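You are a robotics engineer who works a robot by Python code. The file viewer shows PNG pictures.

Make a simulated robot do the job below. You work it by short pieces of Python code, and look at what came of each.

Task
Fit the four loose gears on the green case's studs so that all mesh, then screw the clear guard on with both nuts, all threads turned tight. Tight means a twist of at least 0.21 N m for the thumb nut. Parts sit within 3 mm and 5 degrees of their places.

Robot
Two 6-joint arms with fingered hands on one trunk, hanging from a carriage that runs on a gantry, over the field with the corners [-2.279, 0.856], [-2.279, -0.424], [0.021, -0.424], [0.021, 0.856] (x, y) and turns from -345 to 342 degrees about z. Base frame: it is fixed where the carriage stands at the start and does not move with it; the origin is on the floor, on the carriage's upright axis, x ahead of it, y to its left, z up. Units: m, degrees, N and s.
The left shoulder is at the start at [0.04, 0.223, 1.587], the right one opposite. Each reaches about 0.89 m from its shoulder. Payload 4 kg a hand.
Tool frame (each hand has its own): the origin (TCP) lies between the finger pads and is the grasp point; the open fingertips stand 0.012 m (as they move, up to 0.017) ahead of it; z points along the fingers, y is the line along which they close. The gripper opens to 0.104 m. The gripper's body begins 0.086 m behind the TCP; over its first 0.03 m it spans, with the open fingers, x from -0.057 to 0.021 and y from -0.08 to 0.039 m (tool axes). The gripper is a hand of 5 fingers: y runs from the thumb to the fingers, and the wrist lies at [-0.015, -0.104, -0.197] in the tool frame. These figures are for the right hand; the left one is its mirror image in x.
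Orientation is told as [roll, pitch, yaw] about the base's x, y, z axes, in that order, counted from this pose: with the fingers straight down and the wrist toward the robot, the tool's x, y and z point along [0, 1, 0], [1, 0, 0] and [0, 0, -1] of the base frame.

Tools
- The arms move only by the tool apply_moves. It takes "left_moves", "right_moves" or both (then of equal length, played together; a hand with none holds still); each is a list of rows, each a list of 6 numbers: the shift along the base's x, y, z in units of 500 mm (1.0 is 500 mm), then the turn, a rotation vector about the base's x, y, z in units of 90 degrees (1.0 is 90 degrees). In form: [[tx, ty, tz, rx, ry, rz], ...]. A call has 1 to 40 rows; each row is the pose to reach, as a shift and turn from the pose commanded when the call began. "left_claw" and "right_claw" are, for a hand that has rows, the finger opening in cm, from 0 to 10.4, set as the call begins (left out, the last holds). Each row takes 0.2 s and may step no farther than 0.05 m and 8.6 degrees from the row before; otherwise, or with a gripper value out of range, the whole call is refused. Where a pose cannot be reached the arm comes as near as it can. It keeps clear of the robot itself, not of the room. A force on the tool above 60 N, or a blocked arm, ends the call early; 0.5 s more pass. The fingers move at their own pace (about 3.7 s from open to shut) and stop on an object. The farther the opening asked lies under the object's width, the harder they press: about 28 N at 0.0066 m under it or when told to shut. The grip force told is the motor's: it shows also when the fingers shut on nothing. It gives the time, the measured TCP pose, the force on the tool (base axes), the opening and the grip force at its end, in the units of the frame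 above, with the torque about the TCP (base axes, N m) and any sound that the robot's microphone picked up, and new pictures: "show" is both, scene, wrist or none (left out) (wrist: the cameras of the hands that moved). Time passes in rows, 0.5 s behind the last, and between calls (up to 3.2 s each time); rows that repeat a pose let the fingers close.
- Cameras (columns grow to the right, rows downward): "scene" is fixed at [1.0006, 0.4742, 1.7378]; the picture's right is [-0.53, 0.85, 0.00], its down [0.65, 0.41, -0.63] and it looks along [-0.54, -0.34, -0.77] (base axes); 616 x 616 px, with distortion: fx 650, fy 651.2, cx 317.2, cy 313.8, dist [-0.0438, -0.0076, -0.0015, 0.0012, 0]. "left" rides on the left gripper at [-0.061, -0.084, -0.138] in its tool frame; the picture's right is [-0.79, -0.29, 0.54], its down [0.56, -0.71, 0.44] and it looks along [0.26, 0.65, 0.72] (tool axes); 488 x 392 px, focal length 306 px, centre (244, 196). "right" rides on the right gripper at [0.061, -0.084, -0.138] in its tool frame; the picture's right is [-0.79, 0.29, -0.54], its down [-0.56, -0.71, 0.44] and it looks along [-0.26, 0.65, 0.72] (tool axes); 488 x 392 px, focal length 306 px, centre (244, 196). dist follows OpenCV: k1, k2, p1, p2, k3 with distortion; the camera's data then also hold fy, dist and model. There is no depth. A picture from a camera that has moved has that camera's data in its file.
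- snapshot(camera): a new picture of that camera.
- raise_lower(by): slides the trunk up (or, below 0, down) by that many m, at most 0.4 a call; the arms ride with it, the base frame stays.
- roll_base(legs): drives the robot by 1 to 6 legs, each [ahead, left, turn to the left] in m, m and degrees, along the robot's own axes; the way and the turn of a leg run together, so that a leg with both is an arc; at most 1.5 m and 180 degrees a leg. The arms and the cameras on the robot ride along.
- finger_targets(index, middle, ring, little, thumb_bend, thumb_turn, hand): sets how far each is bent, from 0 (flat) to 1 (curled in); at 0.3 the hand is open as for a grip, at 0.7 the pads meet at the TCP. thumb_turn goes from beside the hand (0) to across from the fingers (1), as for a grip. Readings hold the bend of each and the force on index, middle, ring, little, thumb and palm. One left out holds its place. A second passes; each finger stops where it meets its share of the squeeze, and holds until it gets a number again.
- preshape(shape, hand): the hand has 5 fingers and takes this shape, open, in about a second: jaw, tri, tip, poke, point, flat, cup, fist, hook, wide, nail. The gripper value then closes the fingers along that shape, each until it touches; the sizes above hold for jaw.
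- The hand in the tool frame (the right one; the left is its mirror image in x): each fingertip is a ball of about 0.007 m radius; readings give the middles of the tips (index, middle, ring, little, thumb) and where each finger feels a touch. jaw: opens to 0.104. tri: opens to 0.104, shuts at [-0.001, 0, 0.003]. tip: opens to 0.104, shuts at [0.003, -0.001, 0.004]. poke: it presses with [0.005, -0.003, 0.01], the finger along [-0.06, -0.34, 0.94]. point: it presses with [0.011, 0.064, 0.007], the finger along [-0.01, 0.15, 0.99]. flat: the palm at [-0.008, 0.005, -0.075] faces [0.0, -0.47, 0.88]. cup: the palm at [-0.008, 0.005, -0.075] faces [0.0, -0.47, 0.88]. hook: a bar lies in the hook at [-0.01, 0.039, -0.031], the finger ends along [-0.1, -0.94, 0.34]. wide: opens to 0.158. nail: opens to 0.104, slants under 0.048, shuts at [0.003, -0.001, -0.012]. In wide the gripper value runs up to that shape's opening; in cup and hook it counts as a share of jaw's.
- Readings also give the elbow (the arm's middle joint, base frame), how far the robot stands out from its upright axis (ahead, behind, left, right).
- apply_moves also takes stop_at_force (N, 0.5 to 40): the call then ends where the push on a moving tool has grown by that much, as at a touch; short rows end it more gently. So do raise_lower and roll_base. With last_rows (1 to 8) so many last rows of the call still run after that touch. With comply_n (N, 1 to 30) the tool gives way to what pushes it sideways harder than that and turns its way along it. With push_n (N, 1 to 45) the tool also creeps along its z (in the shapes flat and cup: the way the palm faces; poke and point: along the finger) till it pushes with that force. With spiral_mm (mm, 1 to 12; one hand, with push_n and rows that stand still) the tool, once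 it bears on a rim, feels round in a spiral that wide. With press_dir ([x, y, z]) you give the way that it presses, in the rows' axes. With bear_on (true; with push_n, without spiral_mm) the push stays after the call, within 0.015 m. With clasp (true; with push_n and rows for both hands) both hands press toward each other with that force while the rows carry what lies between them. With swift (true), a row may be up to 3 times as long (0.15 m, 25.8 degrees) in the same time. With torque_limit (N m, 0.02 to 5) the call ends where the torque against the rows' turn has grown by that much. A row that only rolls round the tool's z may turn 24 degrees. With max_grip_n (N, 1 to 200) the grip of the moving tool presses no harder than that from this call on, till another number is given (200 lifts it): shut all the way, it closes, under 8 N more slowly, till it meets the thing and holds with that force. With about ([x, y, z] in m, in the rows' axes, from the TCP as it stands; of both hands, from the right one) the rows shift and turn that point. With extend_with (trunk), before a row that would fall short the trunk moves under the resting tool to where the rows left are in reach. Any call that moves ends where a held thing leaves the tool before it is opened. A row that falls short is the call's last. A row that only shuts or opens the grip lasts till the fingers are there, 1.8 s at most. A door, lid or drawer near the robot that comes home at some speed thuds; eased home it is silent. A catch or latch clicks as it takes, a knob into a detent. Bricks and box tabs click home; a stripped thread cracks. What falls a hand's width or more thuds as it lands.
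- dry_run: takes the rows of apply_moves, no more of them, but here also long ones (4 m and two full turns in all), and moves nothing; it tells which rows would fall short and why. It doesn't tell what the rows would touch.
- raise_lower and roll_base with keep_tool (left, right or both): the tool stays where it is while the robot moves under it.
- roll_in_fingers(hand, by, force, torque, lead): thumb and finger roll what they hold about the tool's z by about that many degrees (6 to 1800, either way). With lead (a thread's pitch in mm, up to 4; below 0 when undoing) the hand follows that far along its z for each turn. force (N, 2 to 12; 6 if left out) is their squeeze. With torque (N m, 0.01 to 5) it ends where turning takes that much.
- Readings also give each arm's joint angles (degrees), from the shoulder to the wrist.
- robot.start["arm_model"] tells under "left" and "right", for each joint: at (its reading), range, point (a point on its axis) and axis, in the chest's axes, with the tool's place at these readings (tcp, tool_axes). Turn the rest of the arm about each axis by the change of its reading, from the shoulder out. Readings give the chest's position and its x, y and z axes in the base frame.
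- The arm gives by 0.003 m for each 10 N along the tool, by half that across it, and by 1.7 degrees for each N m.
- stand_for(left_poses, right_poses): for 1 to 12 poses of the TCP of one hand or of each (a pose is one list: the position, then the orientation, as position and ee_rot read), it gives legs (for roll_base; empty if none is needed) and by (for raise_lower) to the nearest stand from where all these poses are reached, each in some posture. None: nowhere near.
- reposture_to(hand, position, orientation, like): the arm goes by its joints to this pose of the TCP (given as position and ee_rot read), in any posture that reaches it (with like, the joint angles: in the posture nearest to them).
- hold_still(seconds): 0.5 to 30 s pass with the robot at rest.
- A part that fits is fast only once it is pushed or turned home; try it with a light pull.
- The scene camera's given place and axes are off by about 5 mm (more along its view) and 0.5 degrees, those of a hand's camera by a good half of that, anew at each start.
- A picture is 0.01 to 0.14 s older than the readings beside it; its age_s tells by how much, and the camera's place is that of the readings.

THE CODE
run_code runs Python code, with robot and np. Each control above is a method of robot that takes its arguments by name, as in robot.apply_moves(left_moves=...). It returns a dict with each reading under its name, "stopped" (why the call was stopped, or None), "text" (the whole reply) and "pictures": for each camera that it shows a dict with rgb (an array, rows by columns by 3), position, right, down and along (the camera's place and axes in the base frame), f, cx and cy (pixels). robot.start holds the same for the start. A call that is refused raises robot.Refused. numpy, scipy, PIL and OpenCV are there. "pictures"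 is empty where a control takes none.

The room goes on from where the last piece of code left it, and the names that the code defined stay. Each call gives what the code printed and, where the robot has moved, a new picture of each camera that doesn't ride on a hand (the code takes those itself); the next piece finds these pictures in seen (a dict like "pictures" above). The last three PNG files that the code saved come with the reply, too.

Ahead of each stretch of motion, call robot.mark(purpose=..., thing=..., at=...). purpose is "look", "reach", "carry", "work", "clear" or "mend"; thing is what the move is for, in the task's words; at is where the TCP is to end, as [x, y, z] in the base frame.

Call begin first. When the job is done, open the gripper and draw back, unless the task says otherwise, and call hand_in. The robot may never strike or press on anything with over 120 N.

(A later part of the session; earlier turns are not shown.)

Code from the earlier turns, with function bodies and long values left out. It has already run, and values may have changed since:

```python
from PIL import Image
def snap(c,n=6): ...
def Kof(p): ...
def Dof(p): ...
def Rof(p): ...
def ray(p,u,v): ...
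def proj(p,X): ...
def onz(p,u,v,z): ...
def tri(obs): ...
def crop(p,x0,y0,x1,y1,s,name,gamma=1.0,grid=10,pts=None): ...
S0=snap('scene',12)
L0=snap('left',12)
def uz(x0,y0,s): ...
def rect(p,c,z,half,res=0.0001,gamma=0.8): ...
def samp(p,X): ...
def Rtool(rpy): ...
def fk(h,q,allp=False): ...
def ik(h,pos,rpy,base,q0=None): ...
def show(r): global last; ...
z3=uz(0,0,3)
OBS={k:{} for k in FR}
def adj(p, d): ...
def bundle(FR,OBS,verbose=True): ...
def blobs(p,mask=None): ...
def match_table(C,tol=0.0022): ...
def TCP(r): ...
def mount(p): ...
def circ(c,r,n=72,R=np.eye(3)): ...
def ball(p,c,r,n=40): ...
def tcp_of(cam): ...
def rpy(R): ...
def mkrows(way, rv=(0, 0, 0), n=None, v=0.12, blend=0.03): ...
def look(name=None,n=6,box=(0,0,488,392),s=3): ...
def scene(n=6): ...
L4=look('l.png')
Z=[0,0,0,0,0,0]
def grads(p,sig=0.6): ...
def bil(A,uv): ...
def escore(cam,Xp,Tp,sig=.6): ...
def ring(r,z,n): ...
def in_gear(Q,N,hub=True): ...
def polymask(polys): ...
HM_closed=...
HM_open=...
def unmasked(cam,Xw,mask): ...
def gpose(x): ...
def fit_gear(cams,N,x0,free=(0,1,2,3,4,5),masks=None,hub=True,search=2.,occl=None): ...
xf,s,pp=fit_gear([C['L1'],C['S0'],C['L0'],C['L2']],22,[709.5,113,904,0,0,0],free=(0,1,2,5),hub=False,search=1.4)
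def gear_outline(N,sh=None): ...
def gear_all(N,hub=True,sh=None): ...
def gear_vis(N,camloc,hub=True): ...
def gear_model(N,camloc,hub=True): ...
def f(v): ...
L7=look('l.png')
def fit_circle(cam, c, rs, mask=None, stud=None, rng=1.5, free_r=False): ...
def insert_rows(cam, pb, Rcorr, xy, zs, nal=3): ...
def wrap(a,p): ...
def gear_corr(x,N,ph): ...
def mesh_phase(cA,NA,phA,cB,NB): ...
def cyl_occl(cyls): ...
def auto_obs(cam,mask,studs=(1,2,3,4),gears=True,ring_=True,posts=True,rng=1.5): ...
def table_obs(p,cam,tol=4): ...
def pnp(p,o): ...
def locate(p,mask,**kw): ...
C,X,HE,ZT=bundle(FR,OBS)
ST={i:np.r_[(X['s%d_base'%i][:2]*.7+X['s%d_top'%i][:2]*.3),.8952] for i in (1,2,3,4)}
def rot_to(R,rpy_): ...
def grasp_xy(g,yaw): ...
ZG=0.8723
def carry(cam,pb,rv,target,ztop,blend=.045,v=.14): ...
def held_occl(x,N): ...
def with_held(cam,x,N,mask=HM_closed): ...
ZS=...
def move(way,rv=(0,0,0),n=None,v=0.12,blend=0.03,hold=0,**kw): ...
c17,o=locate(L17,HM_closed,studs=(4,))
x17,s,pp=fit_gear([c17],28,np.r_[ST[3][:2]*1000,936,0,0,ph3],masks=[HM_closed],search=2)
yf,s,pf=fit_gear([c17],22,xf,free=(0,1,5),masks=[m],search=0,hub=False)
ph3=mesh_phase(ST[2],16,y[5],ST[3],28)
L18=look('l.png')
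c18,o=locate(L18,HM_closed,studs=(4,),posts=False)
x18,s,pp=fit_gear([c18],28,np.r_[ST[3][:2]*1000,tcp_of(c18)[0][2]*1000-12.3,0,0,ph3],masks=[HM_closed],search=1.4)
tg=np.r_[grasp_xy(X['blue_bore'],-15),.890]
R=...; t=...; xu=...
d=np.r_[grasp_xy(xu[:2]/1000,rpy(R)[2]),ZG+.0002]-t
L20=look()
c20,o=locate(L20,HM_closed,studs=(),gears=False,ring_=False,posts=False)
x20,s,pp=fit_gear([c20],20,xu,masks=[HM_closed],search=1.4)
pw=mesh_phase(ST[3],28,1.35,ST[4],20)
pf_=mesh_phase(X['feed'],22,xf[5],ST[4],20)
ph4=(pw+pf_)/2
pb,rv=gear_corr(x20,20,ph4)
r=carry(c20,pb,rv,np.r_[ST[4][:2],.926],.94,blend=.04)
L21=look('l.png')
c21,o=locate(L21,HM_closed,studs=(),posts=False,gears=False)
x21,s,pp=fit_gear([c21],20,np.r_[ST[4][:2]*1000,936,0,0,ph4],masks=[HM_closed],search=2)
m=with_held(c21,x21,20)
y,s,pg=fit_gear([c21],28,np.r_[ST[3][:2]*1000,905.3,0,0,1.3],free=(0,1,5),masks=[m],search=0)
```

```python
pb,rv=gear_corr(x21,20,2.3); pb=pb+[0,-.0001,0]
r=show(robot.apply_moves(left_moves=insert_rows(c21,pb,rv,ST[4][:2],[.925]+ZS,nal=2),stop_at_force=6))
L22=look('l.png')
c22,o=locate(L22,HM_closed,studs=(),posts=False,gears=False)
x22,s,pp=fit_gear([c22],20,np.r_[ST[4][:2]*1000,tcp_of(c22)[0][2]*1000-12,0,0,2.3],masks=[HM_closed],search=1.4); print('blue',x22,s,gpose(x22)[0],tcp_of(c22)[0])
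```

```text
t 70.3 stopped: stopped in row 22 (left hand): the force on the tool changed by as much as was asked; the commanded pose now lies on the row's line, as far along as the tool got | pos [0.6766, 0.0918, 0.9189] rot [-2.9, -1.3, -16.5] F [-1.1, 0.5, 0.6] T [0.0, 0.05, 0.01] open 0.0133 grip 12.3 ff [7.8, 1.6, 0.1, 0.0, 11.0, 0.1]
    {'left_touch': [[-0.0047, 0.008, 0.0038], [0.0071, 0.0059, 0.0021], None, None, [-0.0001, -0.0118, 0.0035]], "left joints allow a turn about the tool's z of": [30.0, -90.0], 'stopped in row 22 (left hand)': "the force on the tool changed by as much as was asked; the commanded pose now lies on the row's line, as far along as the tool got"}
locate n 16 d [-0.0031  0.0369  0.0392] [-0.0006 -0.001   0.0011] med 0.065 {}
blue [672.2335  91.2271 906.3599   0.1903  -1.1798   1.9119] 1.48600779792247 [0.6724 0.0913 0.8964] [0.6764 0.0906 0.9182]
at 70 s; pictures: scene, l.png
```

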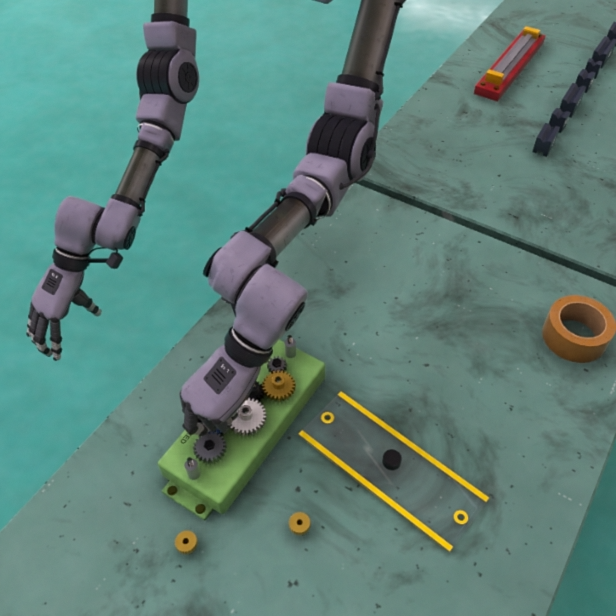

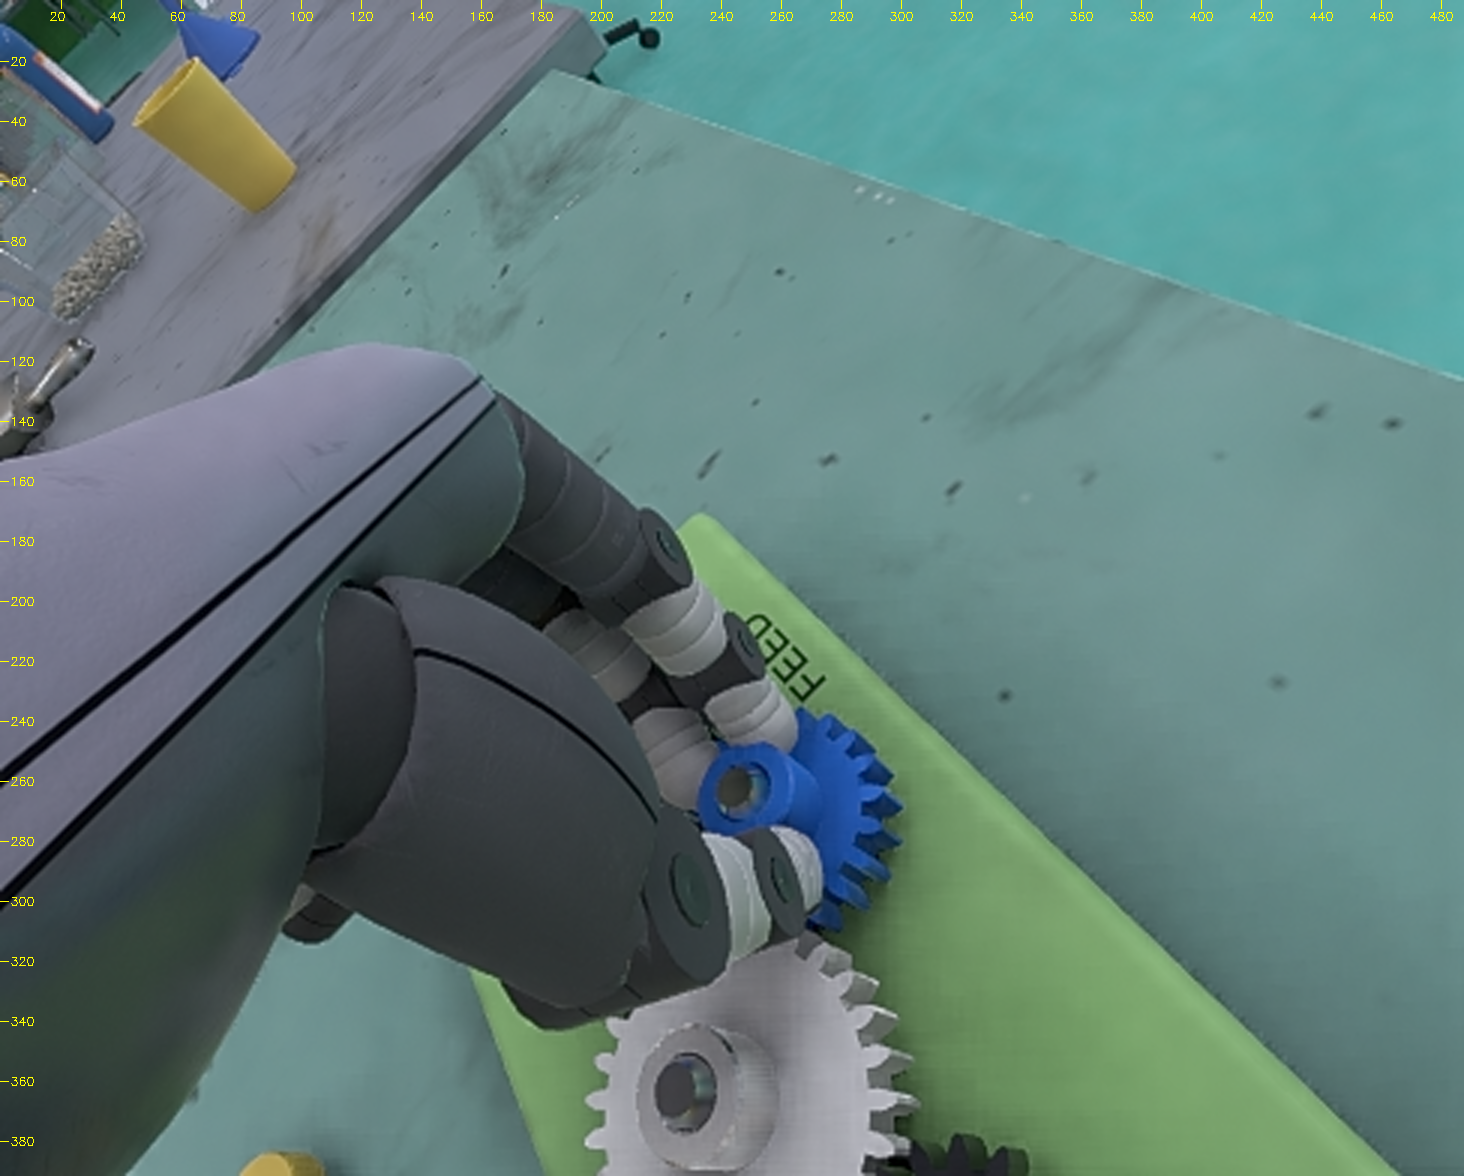

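```python
p2={'knob':([.573,.339,.875],-9),'knobhi':([.573,.32,.98],-15),'mid':([.6,.22,.985],-50),'gplace':([.628,.116,.95],-90),'gplacehi':([.628,.116,.985],-90),
'nutA':([.828,.157,.865],-20),'nutB':([.722,.275,.865],-20),'pM':([.504,.116,.945],-35),'pMhi':([.504,.116,.99],-35),'pF':([.752,.116,.945],-20),'pMt':([.504,.116,.945],-80),'pFt':([.752,.116,.945],-65)}
for base in [(0.015,0.17,-42,1.377),(0.015,0.2,-50,1.377)]:
    print(base)
    for k,(p,y) in p2.items(): print('  ',k,*ik('left',p,[0,0,y],base))
A=crop(S0,370,440,415,480,14,None,.5); B=crop(L0,320,215,365,255,14,None,.5); Image.fromarray(np.hstack([A,B])).save('s.png')
A=crop(L4,135,90,180,130,14,None,.7); B=crop(L7,190,103,235,143,14,None,.7); Image.fromarray(np.hstack([A,B])).save('s2.png')
Image.fromarray(rect(C['S0'],(X['ring1']+X['ring2'])/2,.8545,.16,.0003)).save('l.png')
```

```text
(0.015, 0.17, -42, 1.377)
   knob [-42.  49.   0. 113.  -1. -47.  75.] 0.0 [0.274 0.588 1.189]
   knobhi [-48.  71.   0. 128.   1. -62.  90.] 34.3 [0.365 0.593 1.28 ]
   mid [-34.  73.   0. 123.  33. -39.  40.] 0.0 [0.391 0.574 1.276]
   gplace [ 10.  34.   0. 100.  60. -80. -41.] 0.0 [0.38  0.4   1.101]
   gplacehi [ 11.  37.   0. 104.  62. -82. -36.] 0.0 [0.392 0.409 1.112]
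   nutA [ 33.  23.   0.  46.  14. -45.   9.] 0.0 [0.432 0.275 1.129]
   nutB [ -4.  38.   0.  87.  23. -49.  27.] 0.0 [0.344 0.461 1.106]
   pM [-11.   1.   0. 126.  -3. -78.   7.] 0.0 [0.171 0.339 1.034]
   pMhi [ -8.   1.   0. 132.  -3. -88.   7.] 0.0 [0.188 0.325 1.032]
   pF [ 20.  20.   0.  83.   7. -68.  20.] 0.0 [0.379 0.303 1.085]
   pMt [-10.  26.   0. 125.  41. -77. -21.] 0.0 [0.276 0.438 1.067]
   pFt [ 25.  30.   0.  76.  47. -71. -31.] 0.0 [0.424 0.335 1.12 ]
(0.015, 0.2, -50, 1.377)
   knob [-56.  59.   0. 113. -11. -46. 102.] 0.0 [0.355 0.601 1.252]
   knobhi [-56.  69.   0. 130.  -8. -70. 101.] 51.0 [0.404 0.584 1.283]
   mid [-42.  77.   0. 123.  18. -41.  61.] 30.2 [0.448 0.551 1.298]
   gplace [ -1.  46.   0. 104.  66. -67. -32.] 0.0 [0.419 0.452 1.138]
   gplacehi [ -1.  51.   0. 109.  69. -67. -27.] 0.0 [0.434 0.465 1.161]
   nutA [ 24.  30.   0.  55.  17. -47.  18.] 0.0 [0.439 0.31  1.117]
   nutB [-17.  47.   0.  91.  21. -44.  45.] 0.0 [0.379 0.505 1.144]
   pM [-16.   8.   0. 128.  -4. -77.  19.] 0.0 [0.207 0.391 1.04 ]
   pMhi [-12.   9.   0. 135.  -3. -87.  19.] 0.0 [0.226 0.381 1.039]
   pF [ 13.  29.   0.  88.  11. -68.  31.] 0.0 [0.402 0.346 1.091]
   pMt [-19.  36.   0. 128.  40. -66.  -9.] 0.0 [0.33  0.49  1.105]
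   pFt [ 15.  40.   0.  82.  52. -64. -22.] 0.0 [0.445 0.38  1.131]
at 70 s; pictures: s.png, s2.png, l.png
```

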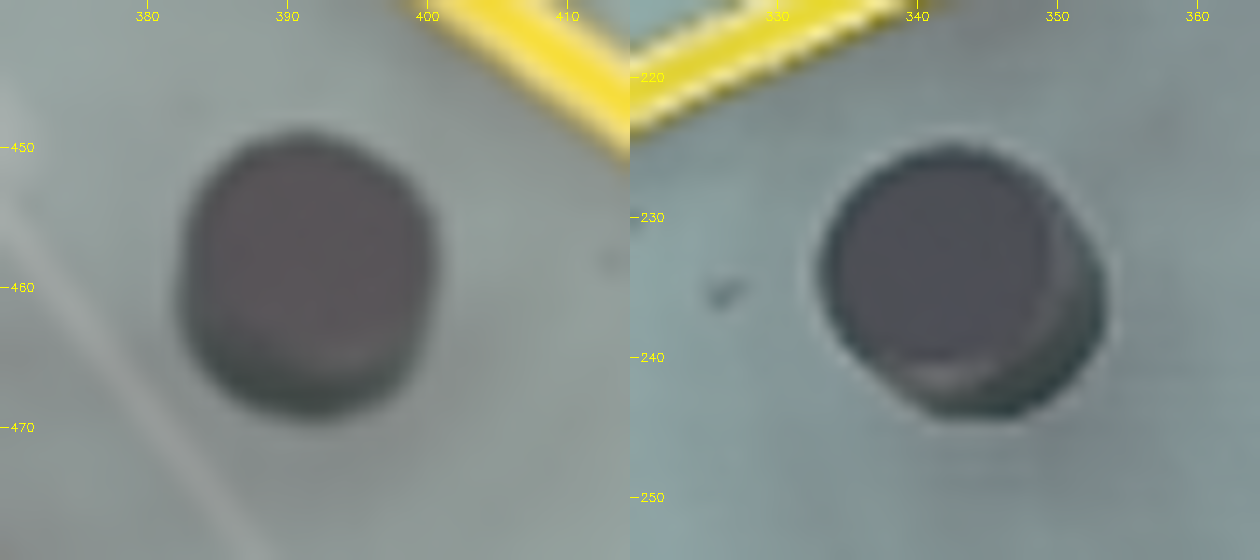

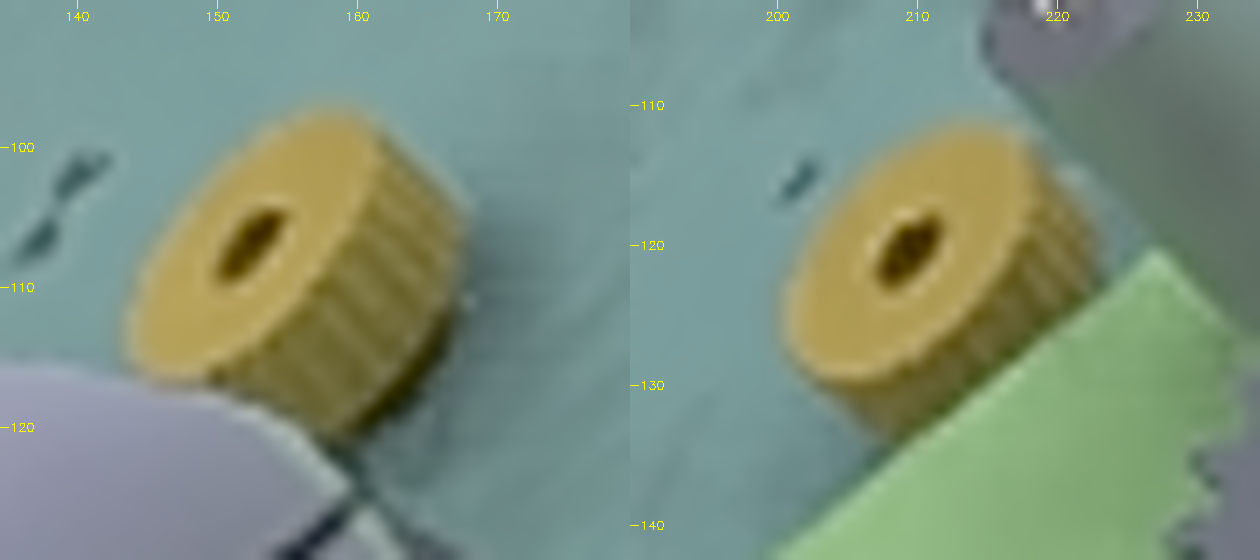

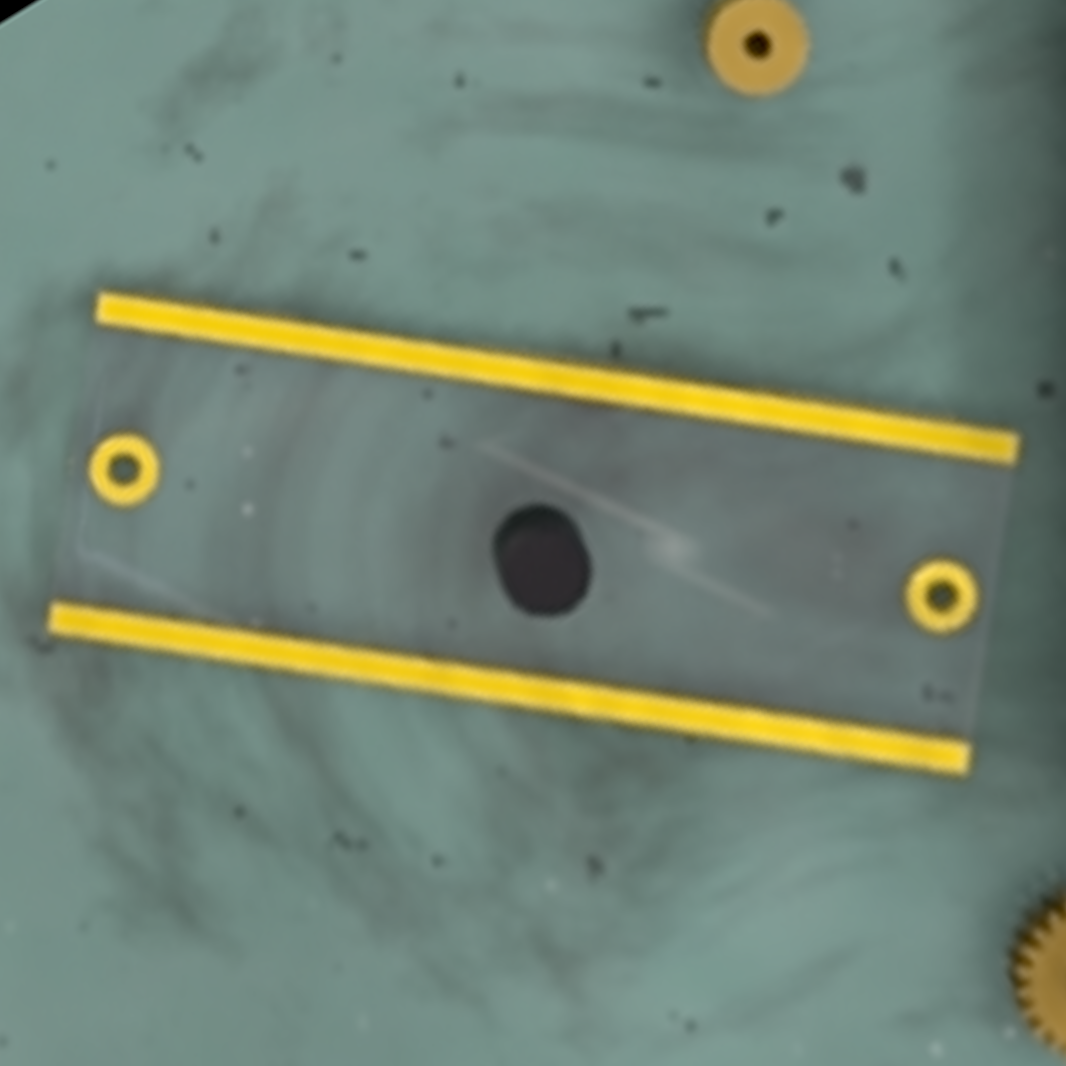

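```python
kn,e=tri([(C['S0'],391.7,457.0),(C['L0'],342.0,233.6)]); print('knob top',kn,e,(X['ring1']+X['ring2'])/2)
p2={'knob':([.573,.339,.875],-9),'knobhi':([.575,.335,.945],-12),'mid0':([.58,.30,.975],-25),'mid':([.6,.22,.985],-50),'gplace':([.628,.116,.95],-90),
'nutA':([.828,.157,.865],-10),'nutB':([.722,.275,.865],-10),'pM':([.504,.116,.945],-40),'pMhi':([.504,.116,.99],-40),'pF':([.752,.116,.945],-15),'pFt':([.752,.116,.945],-60)}
for base in [(0.018,0.17,-34,1.377),(0.018,0.21,-38,1.377),(0.018,0.19,-33,1.34)]:
    print(base)
    for k,(p,y) in p2.items(): print('  ',k,*ik('left',p,[0,0,y],base))
```

```text
knob top [0.572  0.3393 0.8777] [np.float64(0.27), np.float64(0.27)] [0.5724 0.3395 0.8546]
(0.018, 0.17, -34, 1.377)
   knob [-24.  33.   0. 112.   4. -56.  46.] 0.0 [0.207 0.541 1.103]
   knobhi [-29.  49.   0. 123.  11. -60.  56.] 0.0 [0.251 0.594 1.164]
   mid0 [-25.  52.   0. 126.  21. -60.  43.] 0.0 [0.276 0.592 1.172]
   mid [ -4.  36.   0. 120.  37. -73.   2.] 0.0 [0.298 0.496 1.098]
   gplace [ 20.  19.   0.  93.  48. -90. -49.] 0.0 [0.354 0.344 1.081]
   nutA [ 46.  12.   0.  27.  -4. -38.  21.] 0.0 [0.434 0.244 1.165]
   nutB [  9.  24.   0.  81.   9. -56.  25.] 0.0 [0.319 0.402 1.07 ]
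   pM [ -4.  -9.   0. 122.  -3. -81. -10.] 0.0 [0.15  0.286 1.036]
   pMhi [ -1. -10.   0. 127.  -4. -90. -11.] 0.0 [0.165 0.267 1.038]
   pF [ 29.   8.   0.  73.  -4. -67.  18.] 0.0 [0.361 0.263 1.094]
   pFt [ 34.  17.   0.  69.  34. -72. -33.] 0.0 [0.405 0.3   1.121]
(0.018, 0.21, -38, 1.377)
   knob [-25.  31.   0. 113.   1. -59.  49.] 0.0 [0.219 0.559 1.096]
   knobhi [-29.  45.   0. 124.   8. -65.  57.] 0.0 [0.265 0.608 1.148]
   mid0 [-24.  48.   0. 127.  17. -65.  45.] 0.0 [0.291 0.604 1.155]
   mid [ -5.  35.   0. 121.  33. -74.   6.] 0.0 [0.313 0.511 1.092]
   gplace [ 20.  19.   0.  93.  47. -88. -46.] 0.0 [0.364 0.364 1.08 ]
   nutA [ 44.  13.   0.  29.  -6. -39.  25.] 0.0 [0.436 0.263 1.159]
   nutB [  7.  24.   0.  82.   6. -57.  30.] 0.0 [0.328 0.426 1.068]
   pM [ -3. -11.   0. 120.  -7. -79.  -7.] 0.0 [0.156 0.302 1.038]
   pMhi [  1. -12.   0. 125.  -9. -88.  -9.] 0.0 [0.168 0.282 1.041]
   pF [ 29.   8.   0.  73.  -6. -67.  22.] 0.0 [0.369 0.282 1.094]
   pFt [ 33.  18.   0.  70.  33. -71. -29.] 0.0 [0.412 0.32  1.118]
(0.018, 0.19, -33, 1.34)
   knob [-20.  32.   0. 117.   5. -65.  43.] 0.0 [0.209 0.547 1.055]
   knobhi [-22.  46.   0. 128.  14. -71.  51.] 0.0 [0.254 0.596 1.106]
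   mid0 [-16.  47.   0. 130.  23. -72.  38.] 0.0 [0.278 0.585 1.105]
   mid [  3.  31.   0. 122.  35. -83.   1.] 0.0 [0.308 0.477 1.046]
   gplace [ 25.  15.   0.  94.  45. -95. -47.] 0.0 [0.361 0.338 1.05 ]
   nutA [ 46.  10.   0.  35.  -6. -46.  21.] 0.0 [0.426 0.26  1.125]
   nutB [ 12.  21.   0.  86.   7. -64.  24.] 0.0 [0.322 0.407 1.033]
   pM [  1. -16.   0. 123.  -8. -87. -14.] 0.0 [0.154 0.257 1.009]
   pMhi [  6. -17.   0. 127. -11. -96. -16.] 0.0 [0.172 0.235 1.016]
   pF [ 33.   4.   0.  74.  -7. -72.  17.] 0.0 [0.366 0.262 1.069]
   pFt [ 38.  14.   0.  70.  31. -76. -31.] 0.0 [0.409 0.302 1.094]
at 70 s; pictures: none, as the robot has not moved
```

```python
t,R=tcp_of(c22)
robot.mark(purpose='clear',thing='blue gear',at=[float(t[0]),float(t[1]),float(t[2]+.055)])
r=show(robot.apply_moves(left_moves=[[0,0,.0003/.5,0,0,0],[0,0,.0006/.5,0,0,0],[0,0,.001/.5,0,0,0]],left_claw=2.3))
assert r['left_opening']>.019
r=move([[0,0,.03],[-.008,.02,.056]],rv=rot_to(R,[0,0,-14]),blend=.015,n=5)
robot.mark(purpose='reach',thing='clear guard',at=[.573,.339,.872])
r=show(robot.roll_base(legs=[[-.1087,.3655,-38]],keep_tool='left'))
print(r['robot x, y, heading'],r['chest position'],r['left_joint angles'],r['right_position'])
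L23=look('l.png')
Sx=scene()
for i,N,p_ in ((1,24,7.2),(2,16,5.6),(3,28,1.3),(4,20,2.)): print(fit_gear([Sx],N,np.r_[ST[i][:2]*1000,905.3,0,0,p_],free=(2,5),search=0)[:2])
```

```text
t 72.2 stopped: None | pos [0.677, 0.0899, 0.9184] rot [-2.9, -1.3, -16.5] F [0.5, -0.2, -0.6] T [0.02, 0.02, 0.01] open 0.0224 grip 0.1 ff [0.0, 0.0, 0.0, 0.1, 0.2, 0.1]
    {"left joints allow a turn about the tool's z of": [30.0, -90.0]}
t 73.5 stopped: None | pos [0.6683, 0.1098, 0.9748] rot [-0.2, 0.1, -14.1] F [-0.2, 0.0, 0.6] T [-0.01, -0.01, 0.01] open 0.0232 grip 0.0 ff [0.1, 0.0, 0.0, 0.0, 0.1, 0.0]
    {"left joints allow a turn about the tool's z of": [50.0, -100.0]}
t 81.7 stopped: None | pos [0.6704, 0.1114, 0.9755] rot [-0.4, 0.0, -14.0] F [0.7, -0.2, -0.6] T [-0.01, 0.07, 0.02] open 0.0232 grip 0.0 ff [0.1, 0.1, 0.0, 0.0, 0.1, 0.0]
[0.0207, 0.1721, -38.0] [0.0195, 0.1712, 1.378] [15.4, 7.8, 0.0, 99.3, -6.5, -80.5, 23.4] [0.4363, -0.292, 0.771]
(array([568.9666, 137.3923, 905.345 ,   0.    ,   0.    ,   6.7664]), np.float64(1.3981325438876353))
(array([599.0685, 110.4865, 904.902 ,   0.    ,   0.    ,   7.898 ]), np.float64(1.1925947193380626))
(array([639.9756, 127.0006, 905.0228,   0.    ,   0.    ,  -1.256 ]), np.float64(1.7561298590810508))
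(array([672.5152,  91.4068, 905.7085,   0.    ,   0.    ,   1.3892]), np.float64(1.1169391122089867))
at 82 s; pictures: scene, l.png
```

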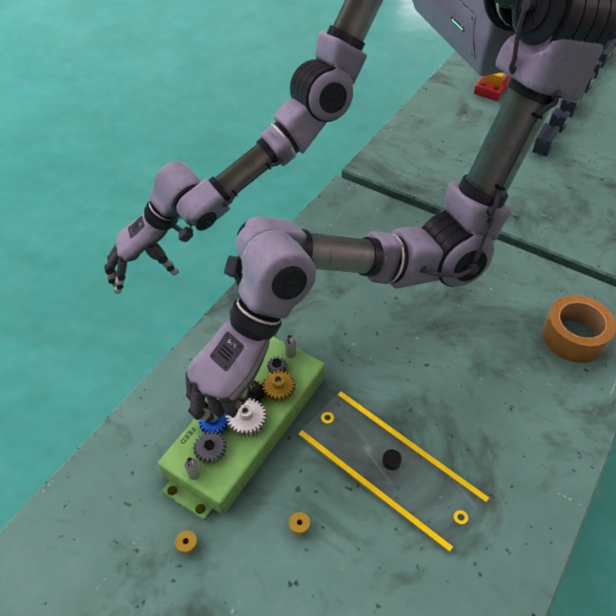

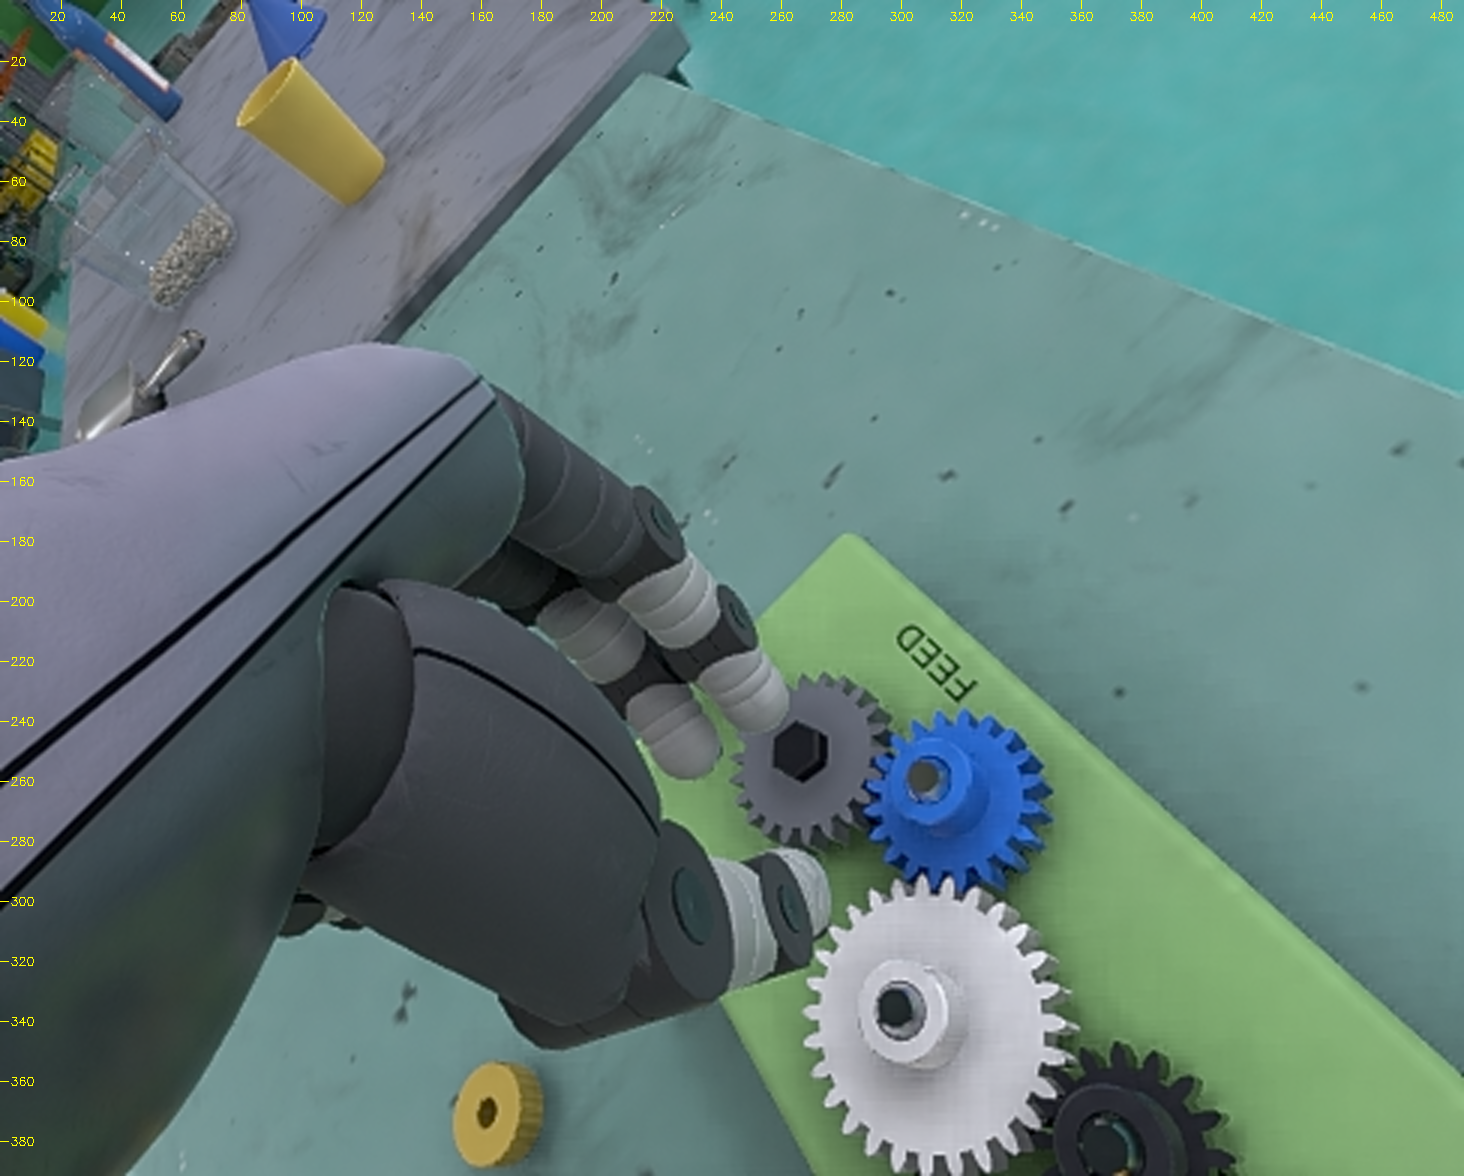

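```python
HM_both=HM_open|HM_closed
c23,o=locate(L23,HM_both,studs=(),posts=False,ring_=False); t,R=tcp_of(c23); print(t,rpy(R))
for i,N,p_ in ((3,28,-1.3),(4,20,2.)): print(fit_gear([c23,Sx],N,np.r_[ST[i][:2]*1000,905.3,0,0,p_],masks=[HM_both,None],search=0)[:2])
print('nutB',tri([(c23,*z3(487,1111)),(C['S0'],*OBS['S0']['nutB']),(C['L4'],*OBS['L4']['nutB'])]))
kc=(X['ring1']+X['ring2'])/2
tg=np.r_[grasp_xy(kc,-9),.898]; d=tg-t
r=move([[d[0]*.9,d[1]*.9,-.03],d],rv=rot_to(R,[0,0,-9]),blend=.04,v=.14,left_claw=4.1)
L24=look('l.png'); print(r['left_fingertips'])
c24,o=locate(L24,HM_open,studs=(),posts=False,gears=False); t,R=tcp_of(c24); print(t,rpy(R))
crop(L24,190,190,330,340,6,'s.png',.6,pts=np.vstack([proj(c24,circ(np.r_[kc[:2],z],.0135)) for z in (.8765,.8545)]))
S4=scene(); crop(S4,170,325,320,490,7,'s2.png',.7)
for i,N,p_ in ((1,24,7.2),(2,16,5.6),(3,28,1.3),(4,20,2.)): print(fit_gear([S4],N,np.r_[ST[i][:2]*1000,905.3,0,0,p_],free=(2,5),search=0)[:2])
```

```text
locate n 21 d [-0.0849  0.0278 -0.0705] [ 0.0009 -0.0003  0.0004] med 0.08 {'feed': 0.12}
[0.671  0.1119 0.9749] [ -0.3667   0.0235 -14.0673]
(array([640.0807, 127.3197, 905.5822,   0.3412,  -0.3299,  -1.2818]), np.float64(2.094220019722063))
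(array([672.7652,  91.1606, 905.337 ,   1.1729,  -0.0857,   2.2226]), np.float64(1.4357652103381238))
nutB (array([0.7225, 0.2746, 0.8658]), [np.float64(0.35), np.float64(0.2), np.float64(0.25)])
t 84.4 stopped: None | pos [0.5721, 0.3398, 0.8987] rot [0.0, -0.1, -9.3] F [1.2, 0.1, 0.4] T [-0.02, -0.01, -0.01] open 0.04 grip 0.0 ff [0.0, 0.0, 0.0, 0.0, 0.0, 0.0]
    {"left joints allow a turn about the tool's z of": [50.0, -90.0]}
[[-0.0081, 0.0281, 0.0042], [0.0104, 0.0276, 0.0043], [0.0259, -0.0072, -0.0553], [0.0413, -0.01, -0.0622], [0.0006, -0.0293, 0.0023]]
locate n 21 d [-0.0802  0.0394 -0.0283] [ 0.0008 -0.0005 -0.0005] med 0.11 {'ring1': 0.05, 'ring2': 0.02}
[0.5726 0.3394 0.8993] [-0.083  -0.1803 -9.2479]
(array([568.9666, 137.3923, 905.4237,   0.    ,   0.    ,   6.8555]), np.float64(1.4748696213515526))
(array([599.0685, 110.4865, 905.0534,   0.    ,   0.    ,   7.7603]), np.float64(1.4285718755693761))
(array([639.9756, 127.0006, 905.015 ,   0.    ,   0.    ,  -1.3114]), np.float64(1.963267263697278))
(array([672.5152,  91.4068, 905.8496,   0.    ,   0.    ,   1.6679]), np.float64(1.4220006439249793))
at 84 s; pictures: scene, l.png, s.png, s2.png
```

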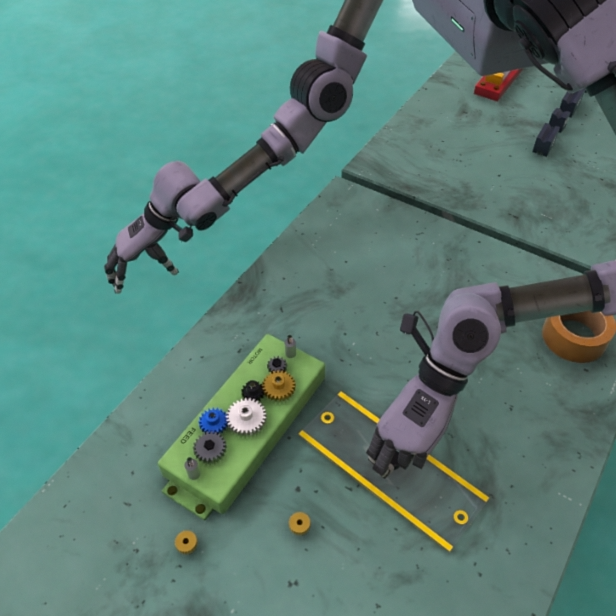

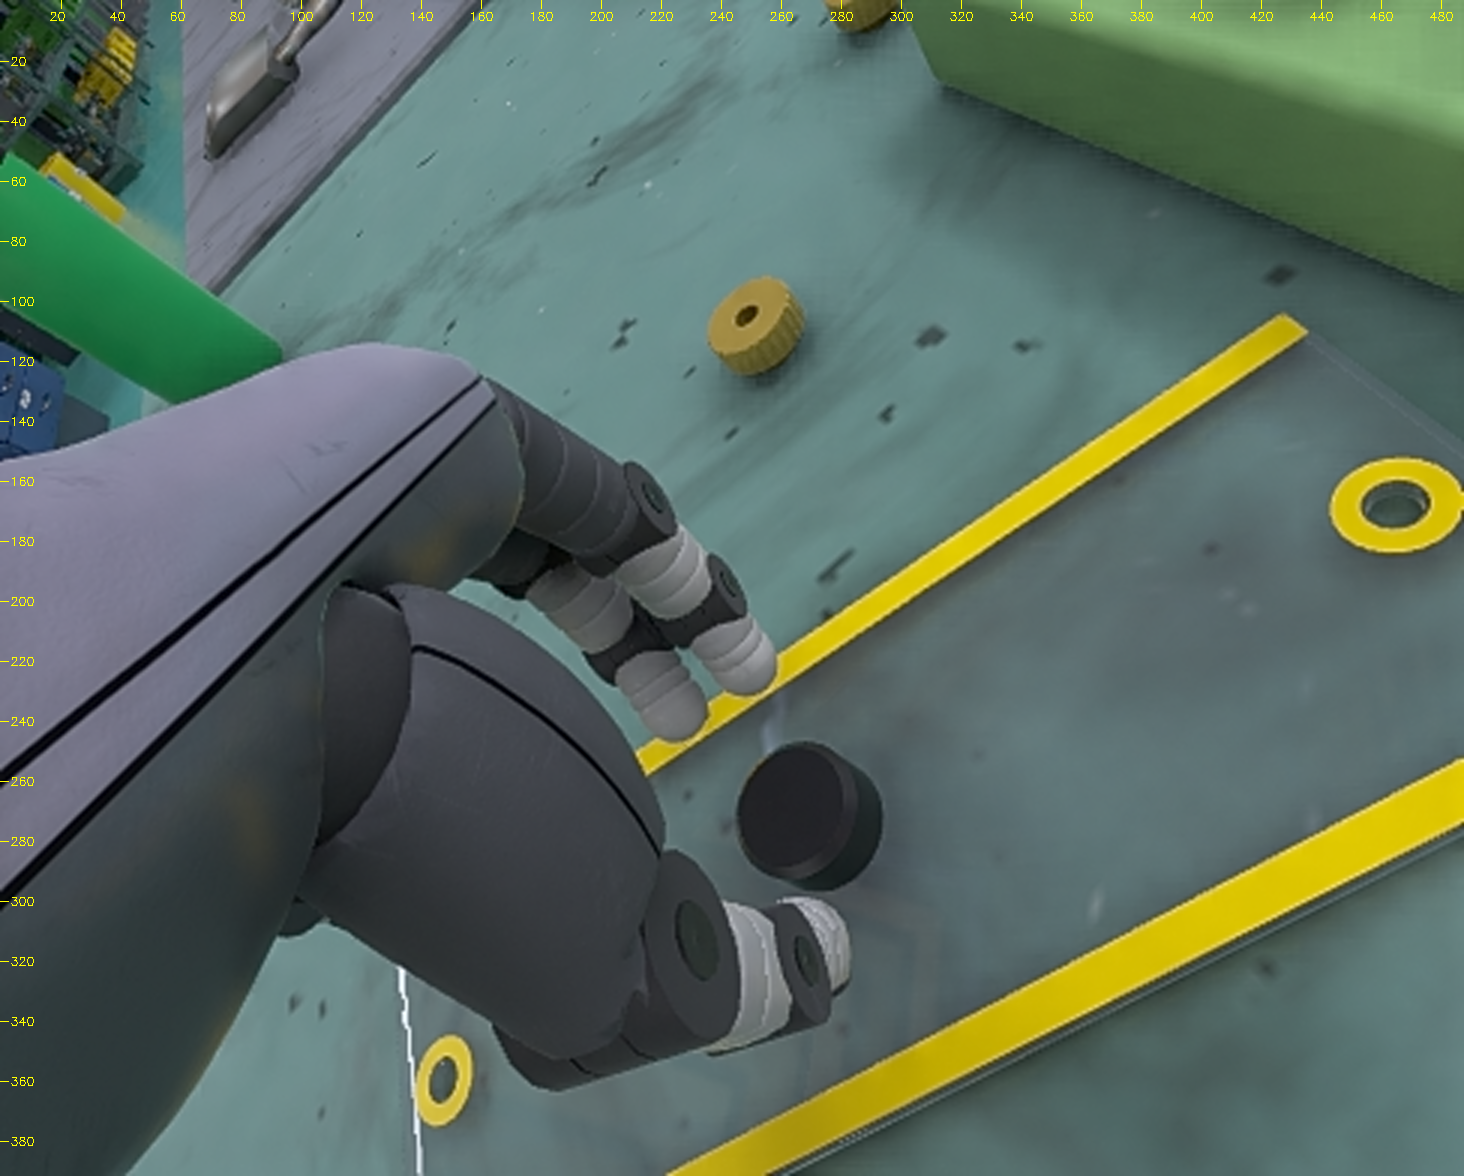

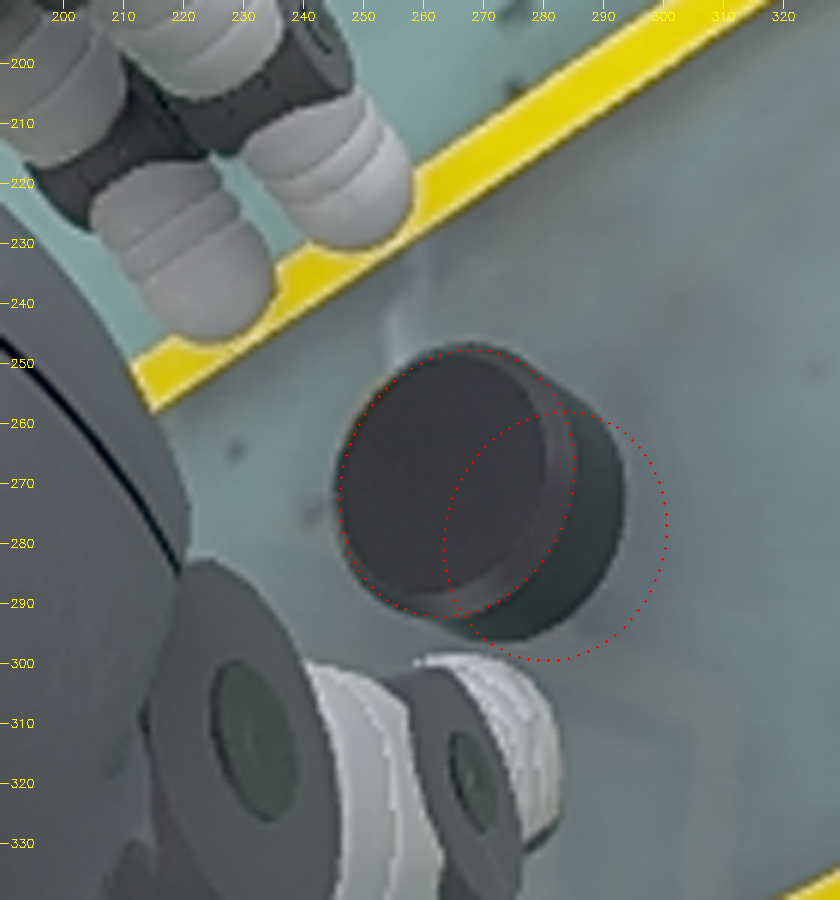

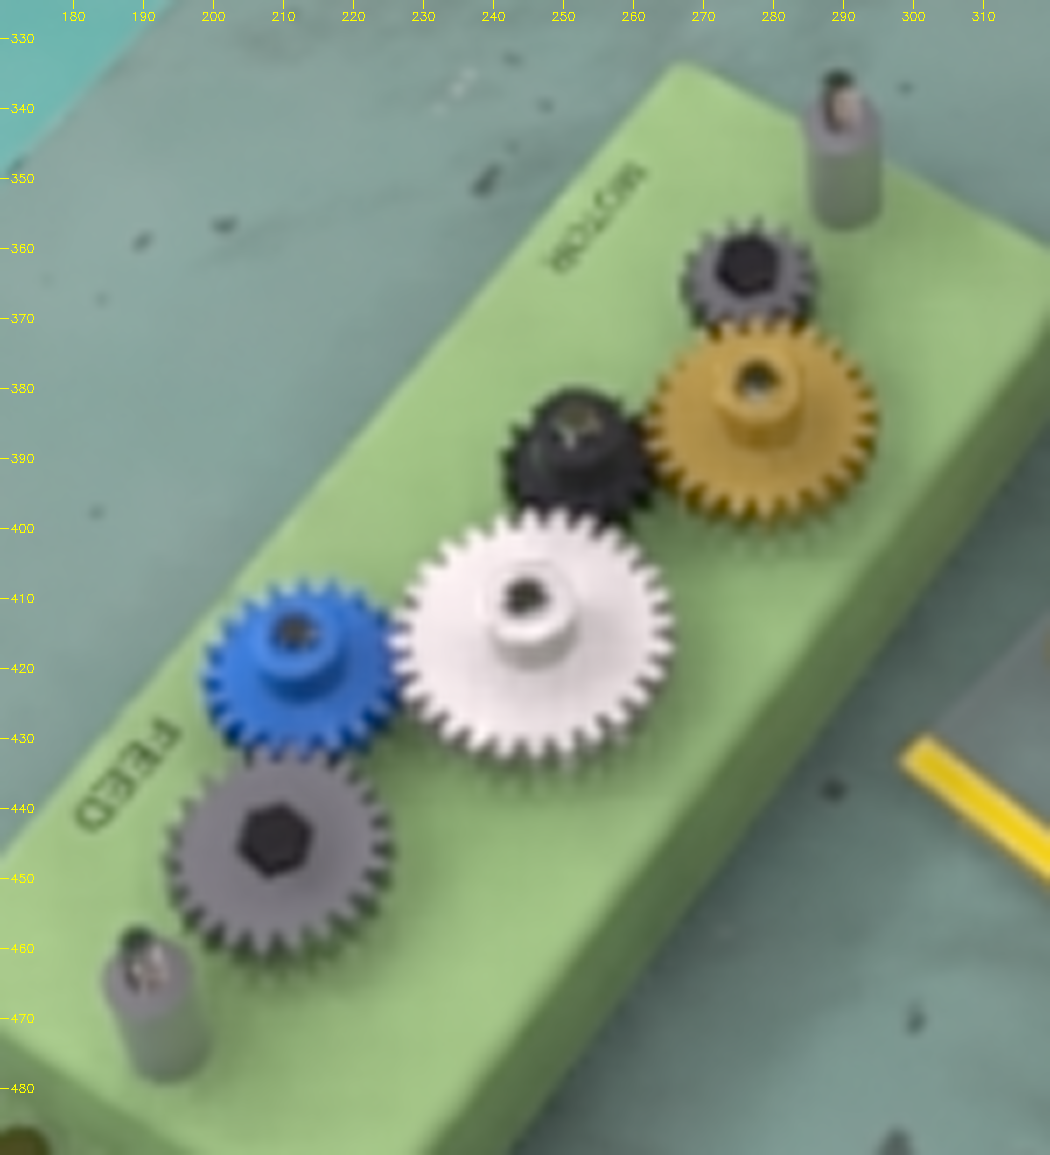

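```python
GRIPOFF=np.array([.0003,-.002,0])
d=np.r_[grasp_xy(kc,rpy(R)[2]),.8733]-t; print(d)
r=move([[d[0],d[1],d[2]*.4],d],rv=rot_to(R,[0,0,rpy(R)[2]]),n=5)
r=show(robot.apply_moves(left_moves=[Z]*3,left_claw=0,max_grip_n=15))
L25=look('l.png')
c25,o=locate(L25,HM_open,studs=(),posts=False,gears=False,ring_=False); t,R=tcp_of(c25); print(t,rpy(R))
```

```text
[ 0.0017 -0.0005 -0.026 ]
t 85.9 stopped: None | pos [0.5757, 0.3368, 0.8717] rot [0.1, -0.1, -9.3] F [-0.2, 0.3, 0.0] T [-0.01, 0.01, -0.03] open 0.04 grip 0.1 ff [0.0, 0.0, 0.1, 0.0, 0.0, 0.0]
    {"left joints allow a turn about the tool's z of": [150.0, -100.0]}
t 88.0 stopped: None | pos [0.5757, 0.3369, 0.8716] rot [0.1, -0.2, -9.2] F [0.0, 0.8, -0.2] T [-0.01, -0.03, 0.04] open 0.0207 grip 10.4 ff [6.2, 4.1, 0.0, 0.0, 9.6, 0.0]
    {'left_mean force': [-0.07, 0.12, -0.05], 'left_touch': [[-0.0042, 0.0104, 0.003], [0.0072, 0.0114, 0.0044], None, None, [0.0014, -0.015, 0.0028]], 'right_mean force': [0.0, -0.04, -0.04], "left joints allow a turn about the tool's z of": [150.0, -100.0]}
locate n 17 d [ 0.0339  0.0704 -0.055 ] [ 0.0002 -0.0003 -0.0009] med 0.12 {}
[0.5765 0.3372 0.8721] [-0.0394 -0.2321 -9.2098]
at 88 s; pictures: scene, l.png
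```

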